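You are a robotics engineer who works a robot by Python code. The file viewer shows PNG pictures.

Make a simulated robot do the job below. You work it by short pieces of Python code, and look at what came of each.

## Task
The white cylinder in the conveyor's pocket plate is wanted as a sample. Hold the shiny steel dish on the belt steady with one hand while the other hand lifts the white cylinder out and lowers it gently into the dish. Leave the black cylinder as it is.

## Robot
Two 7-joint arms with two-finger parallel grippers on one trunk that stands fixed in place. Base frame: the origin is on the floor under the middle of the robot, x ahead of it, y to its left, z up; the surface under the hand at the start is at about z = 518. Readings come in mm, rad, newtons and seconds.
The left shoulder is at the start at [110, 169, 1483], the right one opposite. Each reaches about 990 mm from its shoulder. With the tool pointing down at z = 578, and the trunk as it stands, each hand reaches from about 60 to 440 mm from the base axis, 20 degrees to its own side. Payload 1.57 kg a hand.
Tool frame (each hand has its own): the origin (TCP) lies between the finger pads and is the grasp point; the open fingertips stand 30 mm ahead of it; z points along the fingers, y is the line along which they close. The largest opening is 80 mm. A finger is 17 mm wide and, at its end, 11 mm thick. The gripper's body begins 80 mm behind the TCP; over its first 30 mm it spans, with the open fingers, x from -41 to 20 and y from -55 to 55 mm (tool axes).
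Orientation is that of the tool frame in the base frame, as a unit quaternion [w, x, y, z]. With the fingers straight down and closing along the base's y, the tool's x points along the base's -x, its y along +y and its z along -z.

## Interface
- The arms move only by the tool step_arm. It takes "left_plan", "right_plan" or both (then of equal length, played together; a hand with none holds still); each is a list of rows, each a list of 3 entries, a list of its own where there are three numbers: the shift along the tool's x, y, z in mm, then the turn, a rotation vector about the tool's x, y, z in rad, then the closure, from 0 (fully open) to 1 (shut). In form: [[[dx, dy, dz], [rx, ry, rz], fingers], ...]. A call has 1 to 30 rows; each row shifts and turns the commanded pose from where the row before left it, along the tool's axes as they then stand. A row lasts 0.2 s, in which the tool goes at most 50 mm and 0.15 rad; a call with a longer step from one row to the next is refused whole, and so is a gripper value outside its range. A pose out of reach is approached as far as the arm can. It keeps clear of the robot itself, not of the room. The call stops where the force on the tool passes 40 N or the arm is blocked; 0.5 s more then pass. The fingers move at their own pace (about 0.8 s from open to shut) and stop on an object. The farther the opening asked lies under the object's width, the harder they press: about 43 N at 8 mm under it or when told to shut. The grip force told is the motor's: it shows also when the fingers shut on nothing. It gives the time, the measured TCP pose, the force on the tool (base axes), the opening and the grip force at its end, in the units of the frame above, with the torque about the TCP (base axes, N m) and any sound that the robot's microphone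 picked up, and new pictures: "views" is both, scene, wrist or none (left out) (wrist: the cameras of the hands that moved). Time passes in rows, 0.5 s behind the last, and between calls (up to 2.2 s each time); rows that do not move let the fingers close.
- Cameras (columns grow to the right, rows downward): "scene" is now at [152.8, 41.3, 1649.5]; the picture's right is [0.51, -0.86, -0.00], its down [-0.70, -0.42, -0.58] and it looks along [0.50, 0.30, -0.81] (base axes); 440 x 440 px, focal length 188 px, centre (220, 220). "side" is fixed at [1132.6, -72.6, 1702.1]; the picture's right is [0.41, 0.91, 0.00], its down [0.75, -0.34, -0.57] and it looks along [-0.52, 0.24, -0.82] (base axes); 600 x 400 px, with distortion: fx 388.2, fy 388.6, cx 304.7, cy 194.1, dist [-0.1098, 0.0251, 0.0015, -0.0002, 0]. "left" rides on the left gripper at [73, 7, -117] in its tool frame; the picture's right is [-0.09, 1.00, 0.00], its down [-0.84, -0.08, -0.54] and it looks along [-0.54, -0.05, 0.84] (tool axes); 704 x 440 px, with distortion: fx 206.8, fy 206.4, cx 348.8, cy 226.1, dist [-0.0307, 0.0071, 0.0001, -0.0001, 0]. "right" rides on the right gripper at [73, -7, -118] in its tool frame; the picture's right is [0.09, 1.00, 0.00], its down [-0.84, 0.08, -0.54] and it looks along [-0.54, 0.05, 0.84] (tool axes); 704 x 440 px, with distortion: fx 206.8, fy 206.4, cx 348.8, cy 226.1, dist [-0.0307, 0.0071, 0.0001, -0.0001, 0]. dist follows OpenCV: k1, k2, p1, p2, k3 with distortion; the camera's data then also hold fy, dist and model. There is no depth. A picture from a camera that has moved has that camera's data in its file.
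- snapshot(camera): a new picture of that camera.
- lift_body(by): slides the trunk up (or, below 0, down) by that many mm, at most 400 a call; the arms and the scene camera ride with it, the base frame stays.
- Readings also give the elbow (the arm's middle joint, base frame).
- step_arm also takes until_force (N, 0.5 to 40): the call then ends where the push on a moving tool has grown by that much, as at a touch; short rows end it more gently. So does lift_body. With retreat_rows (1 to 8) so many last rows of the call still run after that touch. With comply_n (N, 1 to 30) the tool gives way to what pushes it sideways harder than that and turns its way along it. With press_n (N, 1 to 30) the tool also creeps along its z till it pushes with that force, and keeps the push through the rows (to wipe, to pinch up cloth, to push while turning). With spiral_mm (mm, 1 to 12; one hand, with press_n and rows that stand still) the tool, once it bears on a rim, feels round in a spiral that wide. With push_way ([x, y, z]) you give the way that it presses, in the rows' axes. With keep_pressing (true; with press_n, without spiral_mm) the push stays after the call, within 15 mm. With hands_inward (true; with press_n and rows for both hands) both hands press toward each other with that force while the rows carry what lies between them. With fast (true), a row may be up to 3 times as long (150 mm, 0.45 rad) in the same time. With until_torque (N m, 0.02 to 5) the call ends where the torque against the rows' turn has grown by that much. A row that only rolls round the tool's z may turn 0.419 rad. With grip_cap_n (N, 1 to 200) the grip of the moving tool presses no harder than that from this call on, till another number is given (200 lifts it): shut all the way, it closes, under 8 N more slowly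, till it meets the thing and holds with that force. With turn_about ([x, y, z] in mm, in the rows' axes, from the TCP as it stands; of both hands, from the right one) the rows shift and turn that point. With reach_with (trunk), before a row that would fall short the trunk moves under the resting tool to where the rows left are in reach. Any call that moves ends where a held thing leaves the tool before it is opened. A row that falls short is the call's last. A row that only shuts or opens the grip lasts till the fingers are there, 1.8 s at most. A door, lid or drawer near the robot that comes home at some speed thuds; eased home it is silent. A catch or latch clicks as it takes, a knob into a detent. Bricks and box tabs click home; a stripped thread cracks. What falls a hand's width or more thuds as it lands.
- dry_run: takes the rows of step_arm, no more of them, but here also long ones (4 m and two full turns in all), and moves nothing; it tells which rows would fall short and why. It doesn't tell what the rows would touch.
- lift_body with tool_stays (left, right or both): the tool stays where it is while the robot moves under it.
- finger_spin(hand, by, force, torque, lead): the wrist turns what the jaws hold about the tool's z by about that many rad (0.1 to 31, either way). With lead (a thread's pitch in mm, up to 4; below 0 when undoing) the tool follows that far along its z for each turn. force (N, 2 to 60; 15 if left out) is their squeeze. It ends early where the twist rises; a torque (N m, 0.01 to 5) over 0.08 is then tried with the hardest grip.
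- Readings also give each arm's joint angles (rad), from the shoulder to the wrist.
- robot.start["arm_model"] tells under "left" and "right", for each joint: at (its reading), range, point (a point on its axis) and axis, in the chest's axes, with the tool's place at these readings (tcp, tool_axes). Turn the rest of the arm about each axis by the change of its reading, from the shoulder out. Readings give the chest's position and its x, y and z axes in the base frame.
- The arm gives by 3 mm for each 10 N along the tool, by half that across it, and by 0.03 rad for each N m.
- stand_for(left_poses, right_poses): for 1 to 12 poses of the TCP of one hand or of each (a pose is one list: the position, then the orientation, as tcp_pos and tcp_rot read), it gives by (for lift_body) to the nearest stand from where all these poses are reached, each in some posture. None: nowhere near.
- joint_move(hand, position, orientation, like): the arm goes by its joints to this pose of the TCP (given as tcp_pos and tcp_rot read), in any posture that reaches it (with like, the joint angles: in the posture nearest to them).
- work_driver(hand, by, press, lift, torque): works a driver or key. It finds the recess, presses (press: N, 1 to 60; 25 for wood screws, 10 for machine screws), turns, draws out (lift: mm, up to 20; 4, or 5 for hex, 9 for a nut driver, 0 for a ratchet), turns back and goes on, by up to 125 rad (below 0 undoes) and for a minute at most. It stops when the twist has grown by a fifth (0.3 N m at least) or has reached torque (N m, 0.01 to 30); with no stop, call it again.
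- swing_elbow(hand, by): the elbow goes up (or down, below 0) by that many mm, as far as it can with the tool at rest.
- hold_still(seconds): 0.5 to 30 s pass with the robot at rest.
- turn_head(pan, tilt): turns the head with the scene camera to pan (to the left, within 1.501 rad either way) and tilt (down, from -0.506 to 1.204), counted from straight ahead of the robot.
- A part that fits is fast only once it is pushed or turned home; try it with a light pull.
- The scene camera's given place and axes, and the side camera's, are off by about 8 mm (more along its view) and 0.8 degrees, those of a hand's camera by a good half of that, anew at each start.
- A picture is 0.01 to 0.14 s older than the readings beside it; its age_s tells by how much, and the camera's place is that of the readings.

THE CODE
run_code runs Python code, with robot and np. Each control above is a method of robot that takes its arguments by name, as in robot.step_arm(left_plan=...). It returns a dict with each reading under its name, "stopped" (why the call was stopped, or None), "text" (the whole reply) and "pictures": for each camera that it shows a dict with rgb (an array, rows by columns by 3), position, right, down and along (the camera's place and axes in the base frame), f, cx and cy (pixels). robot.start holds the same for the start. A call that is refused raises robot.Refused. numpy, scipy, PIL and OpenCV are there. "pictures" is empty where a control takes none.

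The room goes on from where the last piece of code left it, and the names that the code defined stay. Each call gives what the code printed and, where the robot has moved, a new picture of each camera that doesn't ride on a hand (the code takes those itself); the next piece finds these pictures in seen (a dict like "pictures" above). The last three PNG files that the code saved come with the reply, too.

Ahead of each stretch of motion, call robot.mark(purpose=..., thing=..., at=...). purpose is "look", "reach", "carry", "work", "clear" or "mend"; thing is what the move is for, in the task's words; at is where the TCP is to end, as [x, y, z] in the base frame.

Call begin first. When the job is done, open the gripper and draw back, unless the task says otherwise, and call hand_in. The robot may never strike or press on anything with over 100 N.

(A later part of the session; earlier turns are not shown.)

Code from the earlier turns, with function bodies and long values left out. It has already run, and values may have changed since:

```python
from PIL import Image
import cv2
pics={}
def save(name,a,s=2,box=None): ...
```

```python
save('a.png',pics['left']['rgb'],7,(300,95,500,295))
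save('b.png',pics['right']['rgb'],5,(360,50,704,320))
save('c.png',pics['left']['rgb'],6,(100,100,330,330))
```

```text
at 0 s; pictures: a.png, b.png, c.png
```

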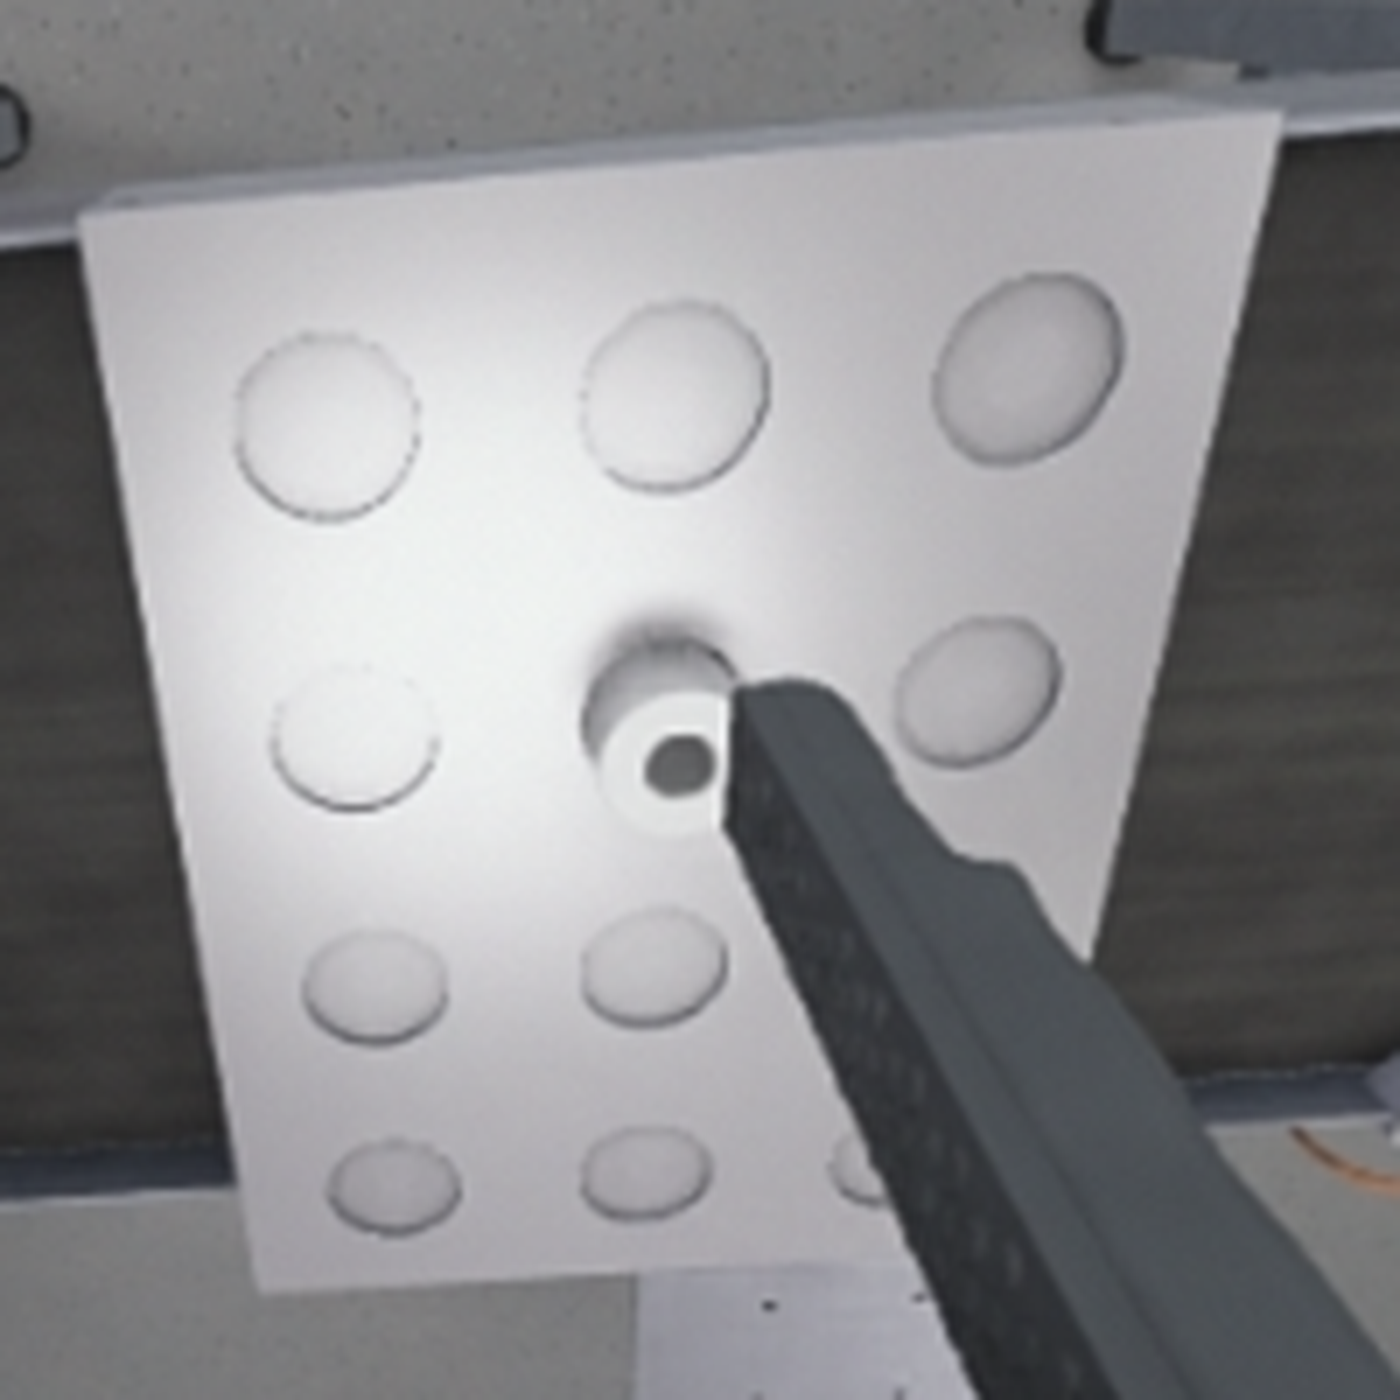

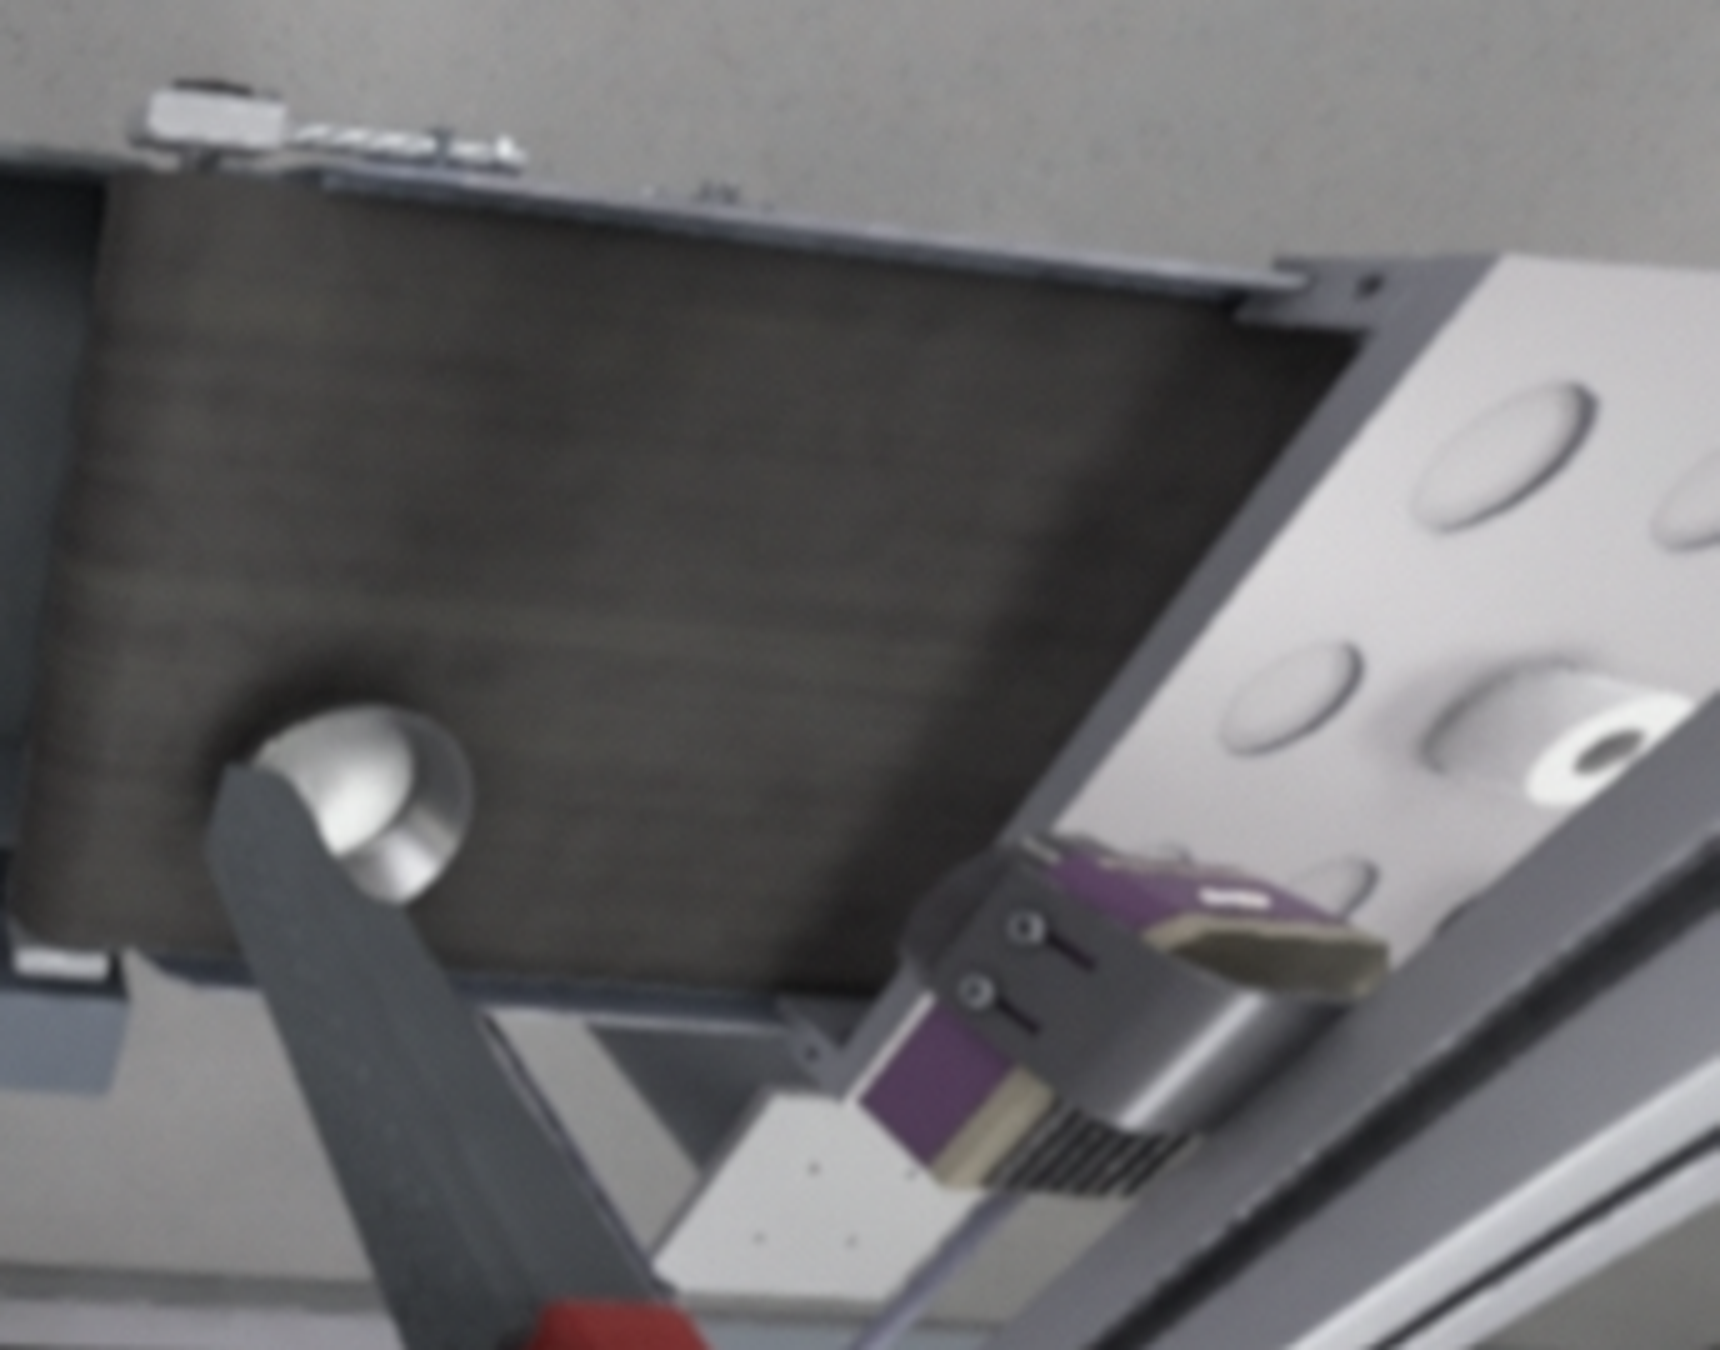

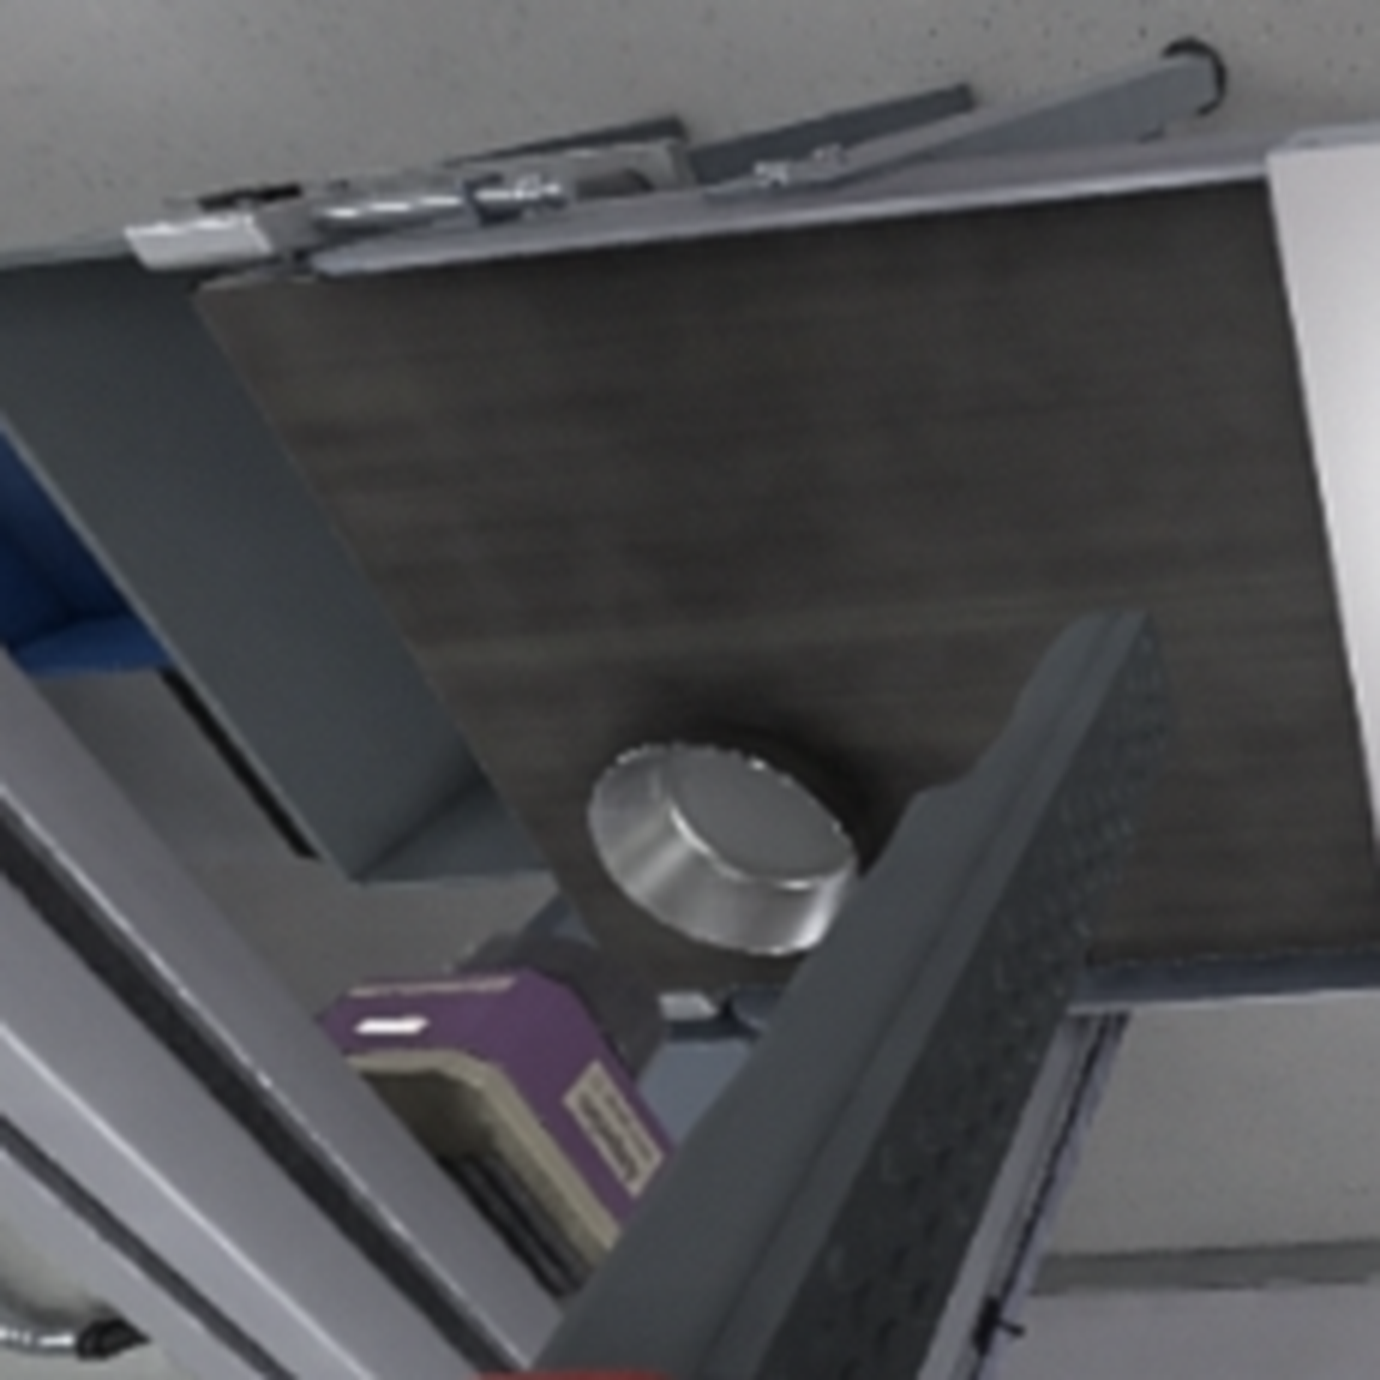

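```python
from scipy.optimize import least_squares
from scipy.spatial.transform import Rotation as Rot
def camR(p): 
    R=np.array([p['right'],p['down'],p['along']],float)
    u,s,vt=np.linalg.svd(R); return u@vt
def proj(p,X,d=None):
    X=np.atleast_2d(X).astype(float)
    R=camR(p); C=np.array(p['position'],float)
    if d is not None:
        C=C+R.T@d[:3]; R=Rot.from_rotvec(d[3:]).as_matrix()@R
    Y=(X-C)@R.T
    x=Y[:,0]/Y[:,2]; y=Y[:,1]/Y[:,2]
    if 'dist' in p:
        k1,k2,p1,p2,k3=p['dist']; r2=x*x+y*y; f=1+k1*r2+k2*r2*r2+k3*r2**3
        x,y=x*f+2*p1*x*y+p2*(r2+2*x*x), y*f+p1*(r2+2*y*y)+2*p2*x*y
    return np.stack([x*p['f']+p['cx'],y*p.get('fy',p['f'])+p['cy']],1)
def ray(p,uv,d=None):
    R=camR(p); C=np.array(p['position'],float)
    if d is not None:
        C=C+R.T@d[:3]; R=Rot.from_rotvec(d[3:]).as_matrix()@R
    K=np.array([[p['f'],0,p['cx']],[0,p.get('fy',p['f']),p['cy']],[0,0,1]])
    n=cv2.undistortPointsIter(np.array([[uv]],float),K,np.array(p.get('dist',[0]*5),float),None,None,(3,100,1e-9))[0,0]
    v=R.T@np.array([n[0],n[1],1]); return C,v/np.linalg.norm(v)
def atz(p,uv,z,d=None):
    C,v=ray(p,uv,d); return C+v*(z-C[2])/v[2]
def tri(rs):
    A=np.zeros((3,3));b=np.zeros(3)
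    for C,v in rs:
        M=np.eye(3)-np.outer(v,v);A+=M;b+=M@C
    return np.linalg.solve(A,b)
obs={}
def add(cam,s,o,dd):
    for k,v in dd.items(): obs.setdefault(k,{})[cam]=np.array(v)/s+np.array(o)
add('scene',6,(140,110),dict(p00=(406,619),p01=(310,573),p02=(220,529),p10=(468,540),p12=(288,459),p20=(527,472),p21=(435,433),p30=(579,410),p31=(488,374),W=(373,473),B=(347,371),c00=(426,701),c02=(126,549),c30=(659,398),
  bnl=(621,653),bnr=(692,684),pfl=(958,156),pfr=(1013,170),pnl=(945,181),pnr=(997,197)))
add('side',6,(340,100),dict(p00=(295,361),p01=(476,294),p02=(648,229),p10=(417,525),p12=(781,376),p20=(551,707),p21=(743,619),p30=(698,906),p31=(895,809),W=(624,399),B=(952,493),c00=(110,314),c02=(664,114),c30=(655,1092)))
add('side',5,(180,50),dict(bnr=(410,111),bnl=(492,88),pnr=(1018,1103),pnl=(1128,1056),pfl=(1198,1167),pfr=(1087,1222)))
add('left',7,(300,95),dict(p00=(328,426),p01=(676,396),p02=(1029,369),p10=(355,735),p12=(978,692),p20=(376,987),p21=(654,967),p30=(395,1186),p31=(646,1173),W=(679,766),c00=(79,215),c02=(1284,112),c30=(260,1295)))
add('right',5,(360,50),dict(p00=(1506,456),p10=(1292,698),W=(1611,750),c00=(1503,254)))
# bearing block top corners
add('right',5,(360,50),dict(k1=(150,90),k2=(286,103)))
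add('left',6,(100,100),dict(k1=(124,228),k2=(250,214)))
add('side',5,(180,50),dict(k1=(90,884),k2=(186,849)))
for k,o in obs.items():
    print(k,tri([ray(pics[c],uv) for c,uv in o.items()]).round(1))
cams=['scene','side','left','right']
names=list(obs)
# dish rim pts
rim={'side':np.array([(420,1235),(440,1160),(490,1110),(560,1092),(640,1115),(688,1175),(695,1235),(670,1305),(620,1347),(560,1358),(490,1340),(440,1295)])/5+(180,50),
'scene':np.array([(848,645),(865,612),(905,598),(950,607),(988,635),(1002,675),(985,708),(940,722),(890,712),(857,680)])/6+(140,110),
'left':np.array([(588,815),(605,768),(650,744),(710,745),(770,768),(830,818),(858,865),(820,943),(770,954),(700,939),(640,903),(600,858)])/6+(100,100),
'right':np.array([(270,745),(315,714),(370,703),(430,720),(465,760),(472,805),(450,860),(410,900)])/5+(360,50)}
bot={'side':np.array([(458,1240),(485,1180),(560,1150),(630,1175),(666,1240),(640,1310),(480,1305)])/5+(180,50),
'left':np.array([(667,770),(675,812),(715,860),(770,884),(820,880)])/6+(100,100),
'right':np.array([(412,760),(395,715),(400,805),(370,840),(340,853)])/5+(360,50)}
def circ_res(p,uvs,c,r,d):
    t=np.linspace(0,2*np.pi,721)
    P=proj(p,np.stack([c[0]+r*np.cos(t),c[1]+r*np.sin(t),c[2]+0*t],1),d)
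    out=[]
    for uv in uvs:
        i=np.argmin(((P[:-1]-uv)**2).sum(1)); tv=P[i+1]-P[i]; tv/=np.linalg.norm(tv)
        e=uv-P[i]; out.append(tv[0]*e[1]-tv[1]*e[0])
    return np.array(out)
def unpack(x):
    D={c:x[6*i:6*i+6] for i,c in enumerate(cams)}
    P={k:x[24+3*i:27+3*i] for i,k in enumerate(names)}
    return D,P,x[-6:]
def res(x):
    D,P,q=unpack(x); r=[]
    for c in cams:
        s=(5,0.008) if c in('scene','side') else (3,0.005)
        r+=list(D[c][:3]/s[0])+list(D[c][3:]/s[1])
    for k,o in obs.items():
        for c,uv in o.items(): r+=list((proj(pics[c],P[k],D[c])[0]-uv)/0.5)
    zs=[P[k][2] for k in names if (k[0]=='p' and k[1].isdigit()) or k[0]=='c']
    r+=list((np.array(zs)-np.mean(zs))/0.5)
    for c in rim: r+=list(circ_res(pics[c],rim[c],q[:3],q[3],D[c])/0.5)
    for c in bot: r+=list(circ_res(pics[c],bot[c],[q[0],q[1],q[4]],q[5],D[c])/0.7)
    return np.array(r)
dc=tri([ray(pics[c],rim[c].mean(0)) for c in ['side','scene','left']]);print(dc)
x0=np.concatenate([np.zeros(24)]+[tri([ray(pics[c],uv) for c,uv in obs[k].items()]) for k in names]+[dc,[55,dc[2]-30,45]])
sol=least_squares(res,x0,x_scale='jac',loss='soft_l1')
D,P,q=unpack(sol.x)
print('rms',np.sqrt(np.mean(sol.fun**2)))
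for c in D: print(c,D[c][:3].round(1),np.degrees(D[c][3:]).round(2))
for k in P: print(k,P[k].round(1))
print('dish',q.round(1))
```

```text
p00 [615.5 406.4 899. ]
p01 [616.8 507.5 894.5]
p02 [617.  607.4 897.1]
p10 [715.9 405.8 899.9]
p12 [718.1 606.3 899.2]
p20 [819.4 403.8 897.3]
p21 [818.5 504.9 898.8]
p30 [919.2 403.  897.9]
p31 [918.8 504.5 899.3]
W [716.1 504.2 935. ]
B [819.2 593.6 938.9]
c00 [554.1 345.3 897.7]
c02 [555.6 664.  898. ]
c30 [974.6 341.6 899.3]
bnl [ 480.5  157.  1182.7]
bnr [ 481.   118.5 1183.4]
pfl [1013.   149.  1188.7]
pfr [1013.4  110.3 1189.8]
pnl [ 975.9  148.2 1189.2]
pnr [ 974.7  111.  1189.1]
k1 [ 543.2 -119.5  816.4]
k2 [542.9 -66.  816. ]
[834.359406    14.27757324 853.95612293]
rms 0.5269086174088324
scene [ 0.1 -2.9  3.8] [-0.38  1.29  0.28]
side [ 0.7 -3.9 -2. ] [-0.23  0.13 -0.38]
left [ 0.6 -0.6  6. ] [ 0.07 -0.04  0.26]
right [-1.6 -0.7 -4.8] [-0.17 -0.04 -0.25]
p00 [611.6 413.5 903.7]
p01 [611.9 513.1 903.5]
p02 [612.2 613.2 903.6]
p10 [711.6 413.  903.5]
p12 [712.3 613.4 903.6]
p20 [812.2 412.3 903.6]
p21 [811.6 512.7 903.6]
p30 [911.6 412.5 903.5]
p31 [911.9 512.6 903.6]
W [712.1 510.9 939. ]
B [812.1 611.7 937.8]
c00 [550.9 351.5 903.4]
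c02 [551.4 670.  903.5]
c30 [967.4 351.3 903.6]
bnl [ 475.   165.2 1189.4]
bnr [ 475.8  127.  1190.2]
pfl [1007.9  162.7 1185.7]
pfr [1008.4  124.4 1187.1]
pnl [ 970.3  162.4 1187.3]
pnr [ 969.2  125.1 1187.4]
k1 [ 541.4 -117.6  821.1]
k2 [540.8 -64.  820.6]
dish [829.8  30.1 864.5  62.9 826.6  48.2]
at 0 s; pictures: none, as the robot has not moved
```

```python
def T(**kw):
    rs=[ray(pics[c],uv,D[c]) for c,uv in kw.items()]
    X=tri(rs); e=[np.linalg.norm(np.cross(X-C,v)) for C,v in rs]
    return X.round(1),np.round(e,1)
Rz=lambda x,y:np.array([x,y])/5+(360,50)
Sz=lambda x,y:np.array([x,y])/5+(180,50)
Lz=lambda x,y:np.array([x,y])/6+(100,100)
Cz=lambda x,y:np.array([x,y])/6+(140,110)
print('screw1',T(right=Rz(1025,927),side=Sz(587,657)))
print('screw2',T(right=Rz(976,991),side=Sz(605,703)))
print('far bottom corner',T(right=Rz(860,1103),side=Sz(680,825)))
print('far top corner',T(right=Rz(935,1170),side=Sz(680,785)))
print('label',T(right=Rz(1236,897),left=Lz(390,1025)))
# cylinder top radius
for uv in [(566,395),(683,405),(620,352),(630,446)]:
    X=atz(pics['side'],np.array(uv)/6+(340,100),939,D['side']);print(X.round(1),np.linalg.norm(X[:2]-P['W'][:2]).round(1))
for uv in [(235,426),(420,426),(328,331),(328,521)]:
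    X=atz(pics['left'],np.array(uv)/7+(300,95),903.5,D['left']);print(X.round(1),np.linalg.norm(X[:2]-P['p00'][:2]).round(1))
r=robot.dry_run(left_plan=[[[-136,91,200],[0,0,0],0]])
print(r)
im=pics['side']['rgb']
save('a.png',pics['side']['rgb'],6,(0,0,200,220))
save('b.png',pics['scene']['rgb'],6,(40,50,240,230))
```

```text
screw1 (array([ 717.6,   98.4, 1107.4]), array([3.3, 3.3]))
screw2 (array([ 738.9,   96.9, 1107.3]), array([1.8, 1.8]))
far bottom corner (array([ 791.9,  103.6, 1094.9]), array([0.6, 0.6]))
far top corner (array([ 791.2,  103.7, 1121.9]), array([0., 0.]))
label (array([ 702.1,  133.3, 1113.1]), array([0.2, 0.2]))
[699.4 489.6 939. ] 24.8
[725.3 533.2 939. ] 25.9
[689.4 526.  939. ] 27.2
[733.8 498.2 939. ] 25.1
[609.6 386.4 903.5] 27.2
[614.2 439.7 903.5] 26.3
[585.9 415.6 903.5] 25.8
[639.8 410.6 903.5] 28.3
{'stopped': None, 'text': "left hand would fall short: row 1 (row 1: the arm can't take that pose from this posture; short by 109.0 mm and 0.0 rad; no clear posture reaches the last pose from here; it does with the tool turned by [0.367, -0.367, 0.0] rad about the base axes; with reach_with the robot looks for a place from which the rows are in reach)", 'left hand would fall short': "row 1 (row 1: the arm can't take that pose from this posture; short by 109.0 mm and 0.0 rad; no clear posture reaches the last pose from here; it does with the tool turned by [0.367, -0.367, 0.0] rad about the base axes; with reach_with the robot looks for a place from which the rows are in reach)", 'pictures': {}}
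at 0 s; pictures: scene, side, a.png, b.png
```

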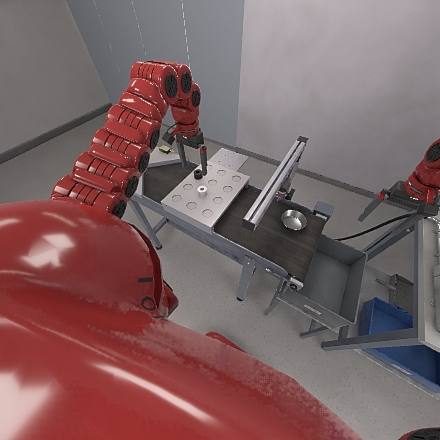

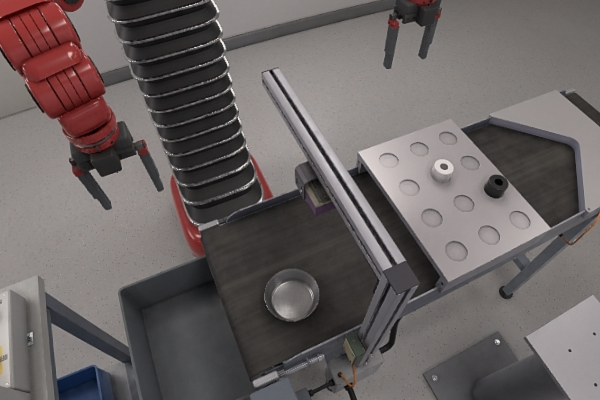

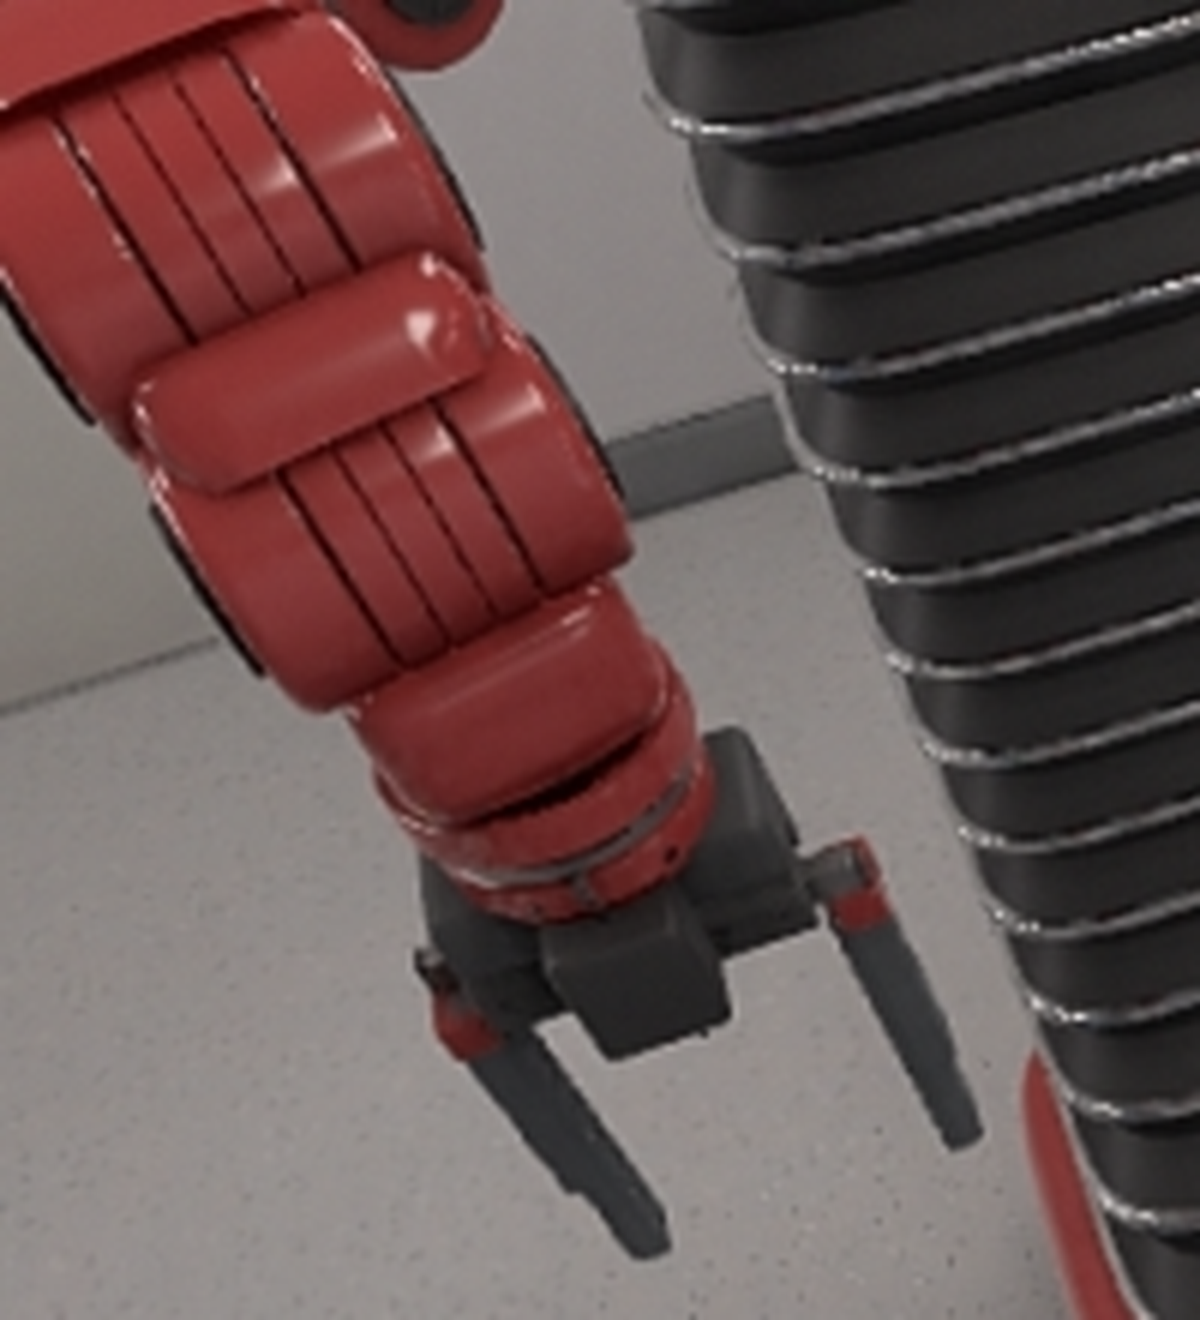

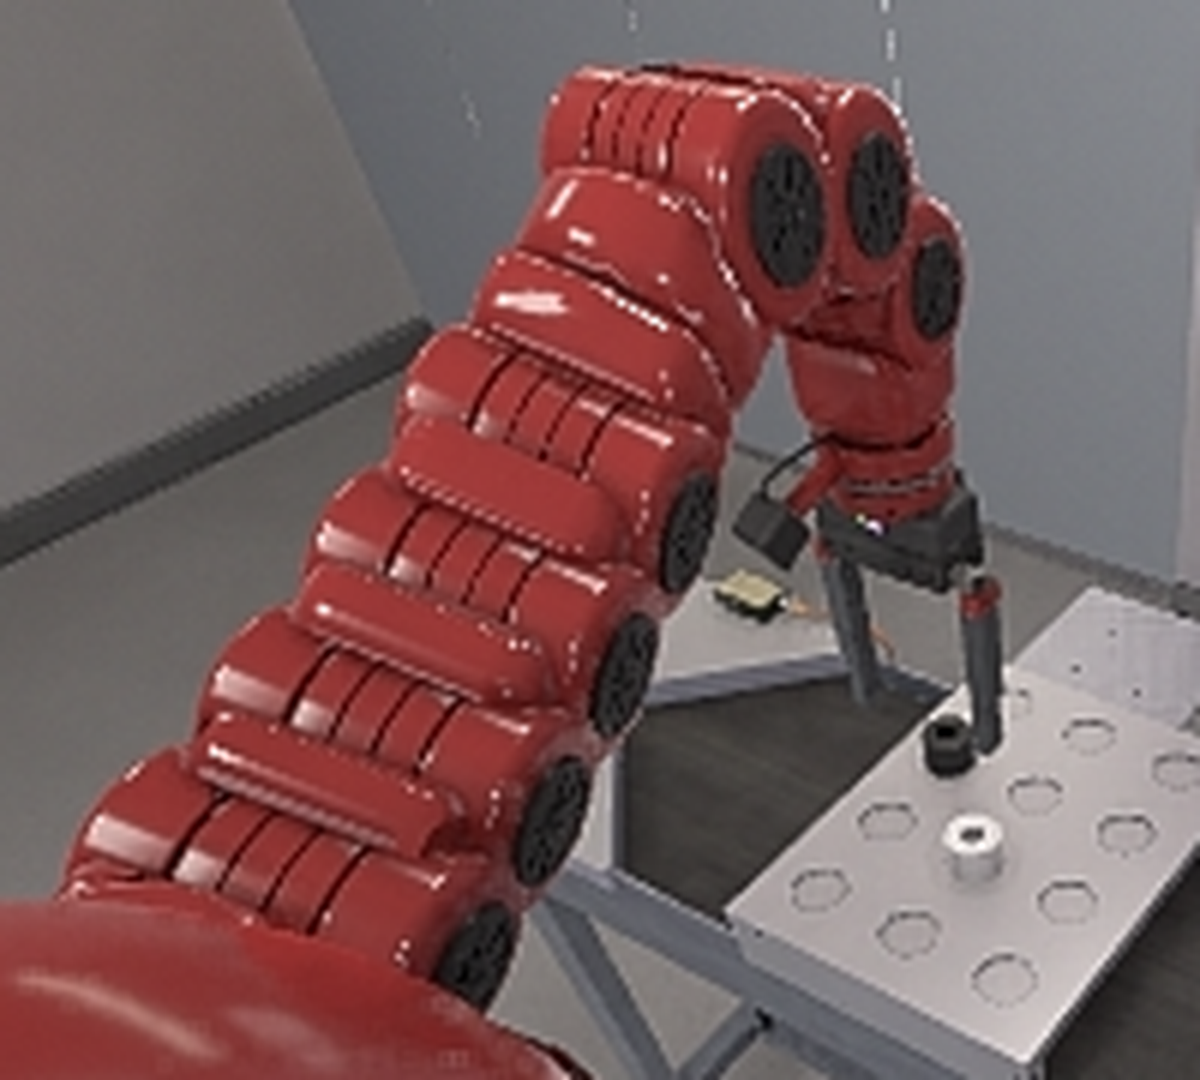

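```python
AM=robot.start['arm_model']
def rodr(a,t):
    a=np.asarray(a,float);K=np.array([[0,-a[2],a[1]],[a[2],0,-a[0]],[-a[1],a[0],0]])
    return np.eye(3)+np.sin(t)*K+(1-np.cos(t))*K@K
NS=[1,3,2,4,1,3,1]
# build sub-joint chain at start pose by walking backwards/forwards
def build(h):
    m=AM[h];q=np.array(m['at']);pt=np.array(m['point']);ax=np.array(m['axis']);ax=ax/np.linalg.norm(ax,axis=1)[:,None]
    L=57.65
    J=[(0,pt[0],ax[0])]
    d=-ax[0]*np.sign(ax[0][2])
    dirs={}
    for j in [1,2,3,4,5]:
        if j==4: J.append((4,pt[4],ax[4]));print('dir chk',d.round(3),ax[4].round(3));continue
        ds=[]
        for k in range(NS[j]):
            d=rodr(ax[j],q[j])@d;ds.append(d)
        ps=[pt[j]]
        for k in range(NS[j]-2,-1,-1): ps.insert(0,ps[0]-L*ds[k])
        for p_ in ps:J.append((j,p_,ax[j]))
    J.append((6,pt[6],ax[6]));print('dir chk',d.round(3),ax[6].round(3))
    print(np.round([np.linalg.norm(J[i+1][1]-J[i][1]) for i in range(len(J)-1)],1),J[1][1].round(1))
    return dict(J=J,q0=q,tcp=np.array(m['tcp']),R=np.array(m['tool_axes']).T,rng=np.array(m['range']))
CH={h:build(h) for h in ['left','right']}
chest0=np.array(robot.start['chest position']);chestR=np.array(robot.start['chest axes']).T
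def fk(h,q,dz=0,full=False):
    c=CH[h];R=np.eye(3);t=np.zeros(3);pts=[];axs=[]
    for j,p_,a in c['J']:
        pts.append(R@p_+t);axs.append(R@a)
        Rj=rodr(a,q[j]-c['q0'][j]); t=t+R@(p_-Rj@p_);R=R@Rj
    o=chest0+[0,0,dz]
    tcp=chestR@(R@c['tcp']+t)+o;Rt=chestR@R@c['R']
    pts=np.array(pts)@chestR.T+o;axs=np.array(axs)@chestR.T
    return tcp,Rt,pts,axs
for h in CH:
    tcp,Rt,pts,axs=fk(h,CH[h]['q0']);print(h,tcp,robot.start[h+'_tcp_pos']);print(pts.round(0))
from PIL import ImageDraw
def overlay(name,p,d,s,box,polys):
    im=Image.fromarray(p['rgb']).crop(box);im=im.resize((im.width*s,im.height*s),Image.LANCZOS);dr=ImageDraw.Draw(im)
    for X,col in polys:
        uv=(proj(p,X,d)-box[:2])*s
        if len(uv)>1: dr.line([tuple(u) for u in uv],fill=col,width=1)
        else: dr.ellipse([uv[0,0]-3,uv[0,1]-3,uv[0,0]+3,uv[0,1]+3],outline=col)
    im.save(name)
pol={}
for h in CH:
    tcp,Rt,pts,axs=fk(h,CH[h]['q0']);pol[h]=[(np.vstack([pts[6:],tcp]),'yellow')]
    for i in [6,7,8,9,11,12,13]:
        pol[h].append((np.array([pts[i]-50*axs[i],pts[i]+50*axs[i]]),'cyan'))
        u=np.cross(axs[i],[0,0,1]);u/=np.linalg.norm(u);v=np.cross(axs[i],u);tt=np.linspace(0,6.29,30)[:,None]
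        for sg in(-1,1): pol[h].append((pts[i]+sg*45*axs[i]+30*(np.cos(tt)*u+np.sin(tt)*v),'lime'))
overlay('a.png',pics['side'],D['side'],5,(0,0,200,220),pol['right'][-9:]+[(np.vstack([fk('right',CH['right']['q0'])[2][11:],fk('right',CH['right']['q0'])[0]]),'yellow')])
overlay('b.png',pics['scene'],D['scene'],6,(40,50,240,230),pol['left'])
save('c.png',pics['right']['rgb'],10,(520,190,660,310))
```

```text
dir chk [0.869 0.1   0.484] [-0.869 -0.1   -0.484]
dir chk [ 0.005 -0.    -1.   ] [-0.005  0.     1.   ]
[84.9 57.6 57.6 57.5 57.6 57.4 57.6 57.6 57.7 57.5 54.5 57.6 57.6 60. ] [105.7 168.5   1.1]
dir chk [0.857 0.238 0.458] [0.856 0.238 0.458]
dir chk [ 0.005  0.001 -1.   ] [ 0.005  0.001 -1.   ]
[85.  57.6 57.6 57.6 57.6 57.3 57.6 57.6 57.6 57.6 54.5 57.7 57.7 60. ] [ 105.7 -170.1    0.8]
left [ 571.74804  418.78266 1221.58711] [575.9, 419.5, 1219.1]
[[ 110.  169. 1482.]
 [ 110.  169. 1397.]
 [ 114.  203. 1351.]
 [ 122.  258. 1335.]
 [ 129.  311. 1356.]
 [ 166.  352. 1374.]
 [ 221.  366. 1383.]
 [ 275.  379. 1396.]
 [ 329.  389. 1414.]
 [ 381.  397. 1438.]
 [ 431.  403. 1465.]
 [ 478.  408. 1492.]
 [ 535.  415. 1481.]
 [ 571.  419. 1437.]
 [ 571.  419. 1377.]]
right [ 666.65175 -186.05094 1197.35518] [671.1, -185.4, 1195.3]
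[[ 110. -170. 1482.]
 [ 110. -170. 1397.]
 [ 133. -193. 1350.]
 [ 171. -231. 1330.]
 [ 211. -270. 1344.]
 [ 265. -286. 1357.]
 [ 321. -275. 1365.]
 [ 376. -263. 1378.]
 [ 429. -251. 1396.]
 [ 481. -238. 1418.]
 [ 530. -224. 1444.]
 [ 577. -211. 1469.]
 [ 631. -196. 1457.]
 [ 666. -186. 1412.]
 [ 666. -186. 1352.]]
at 0 s; pictures: a.png, b.png, c.png
```

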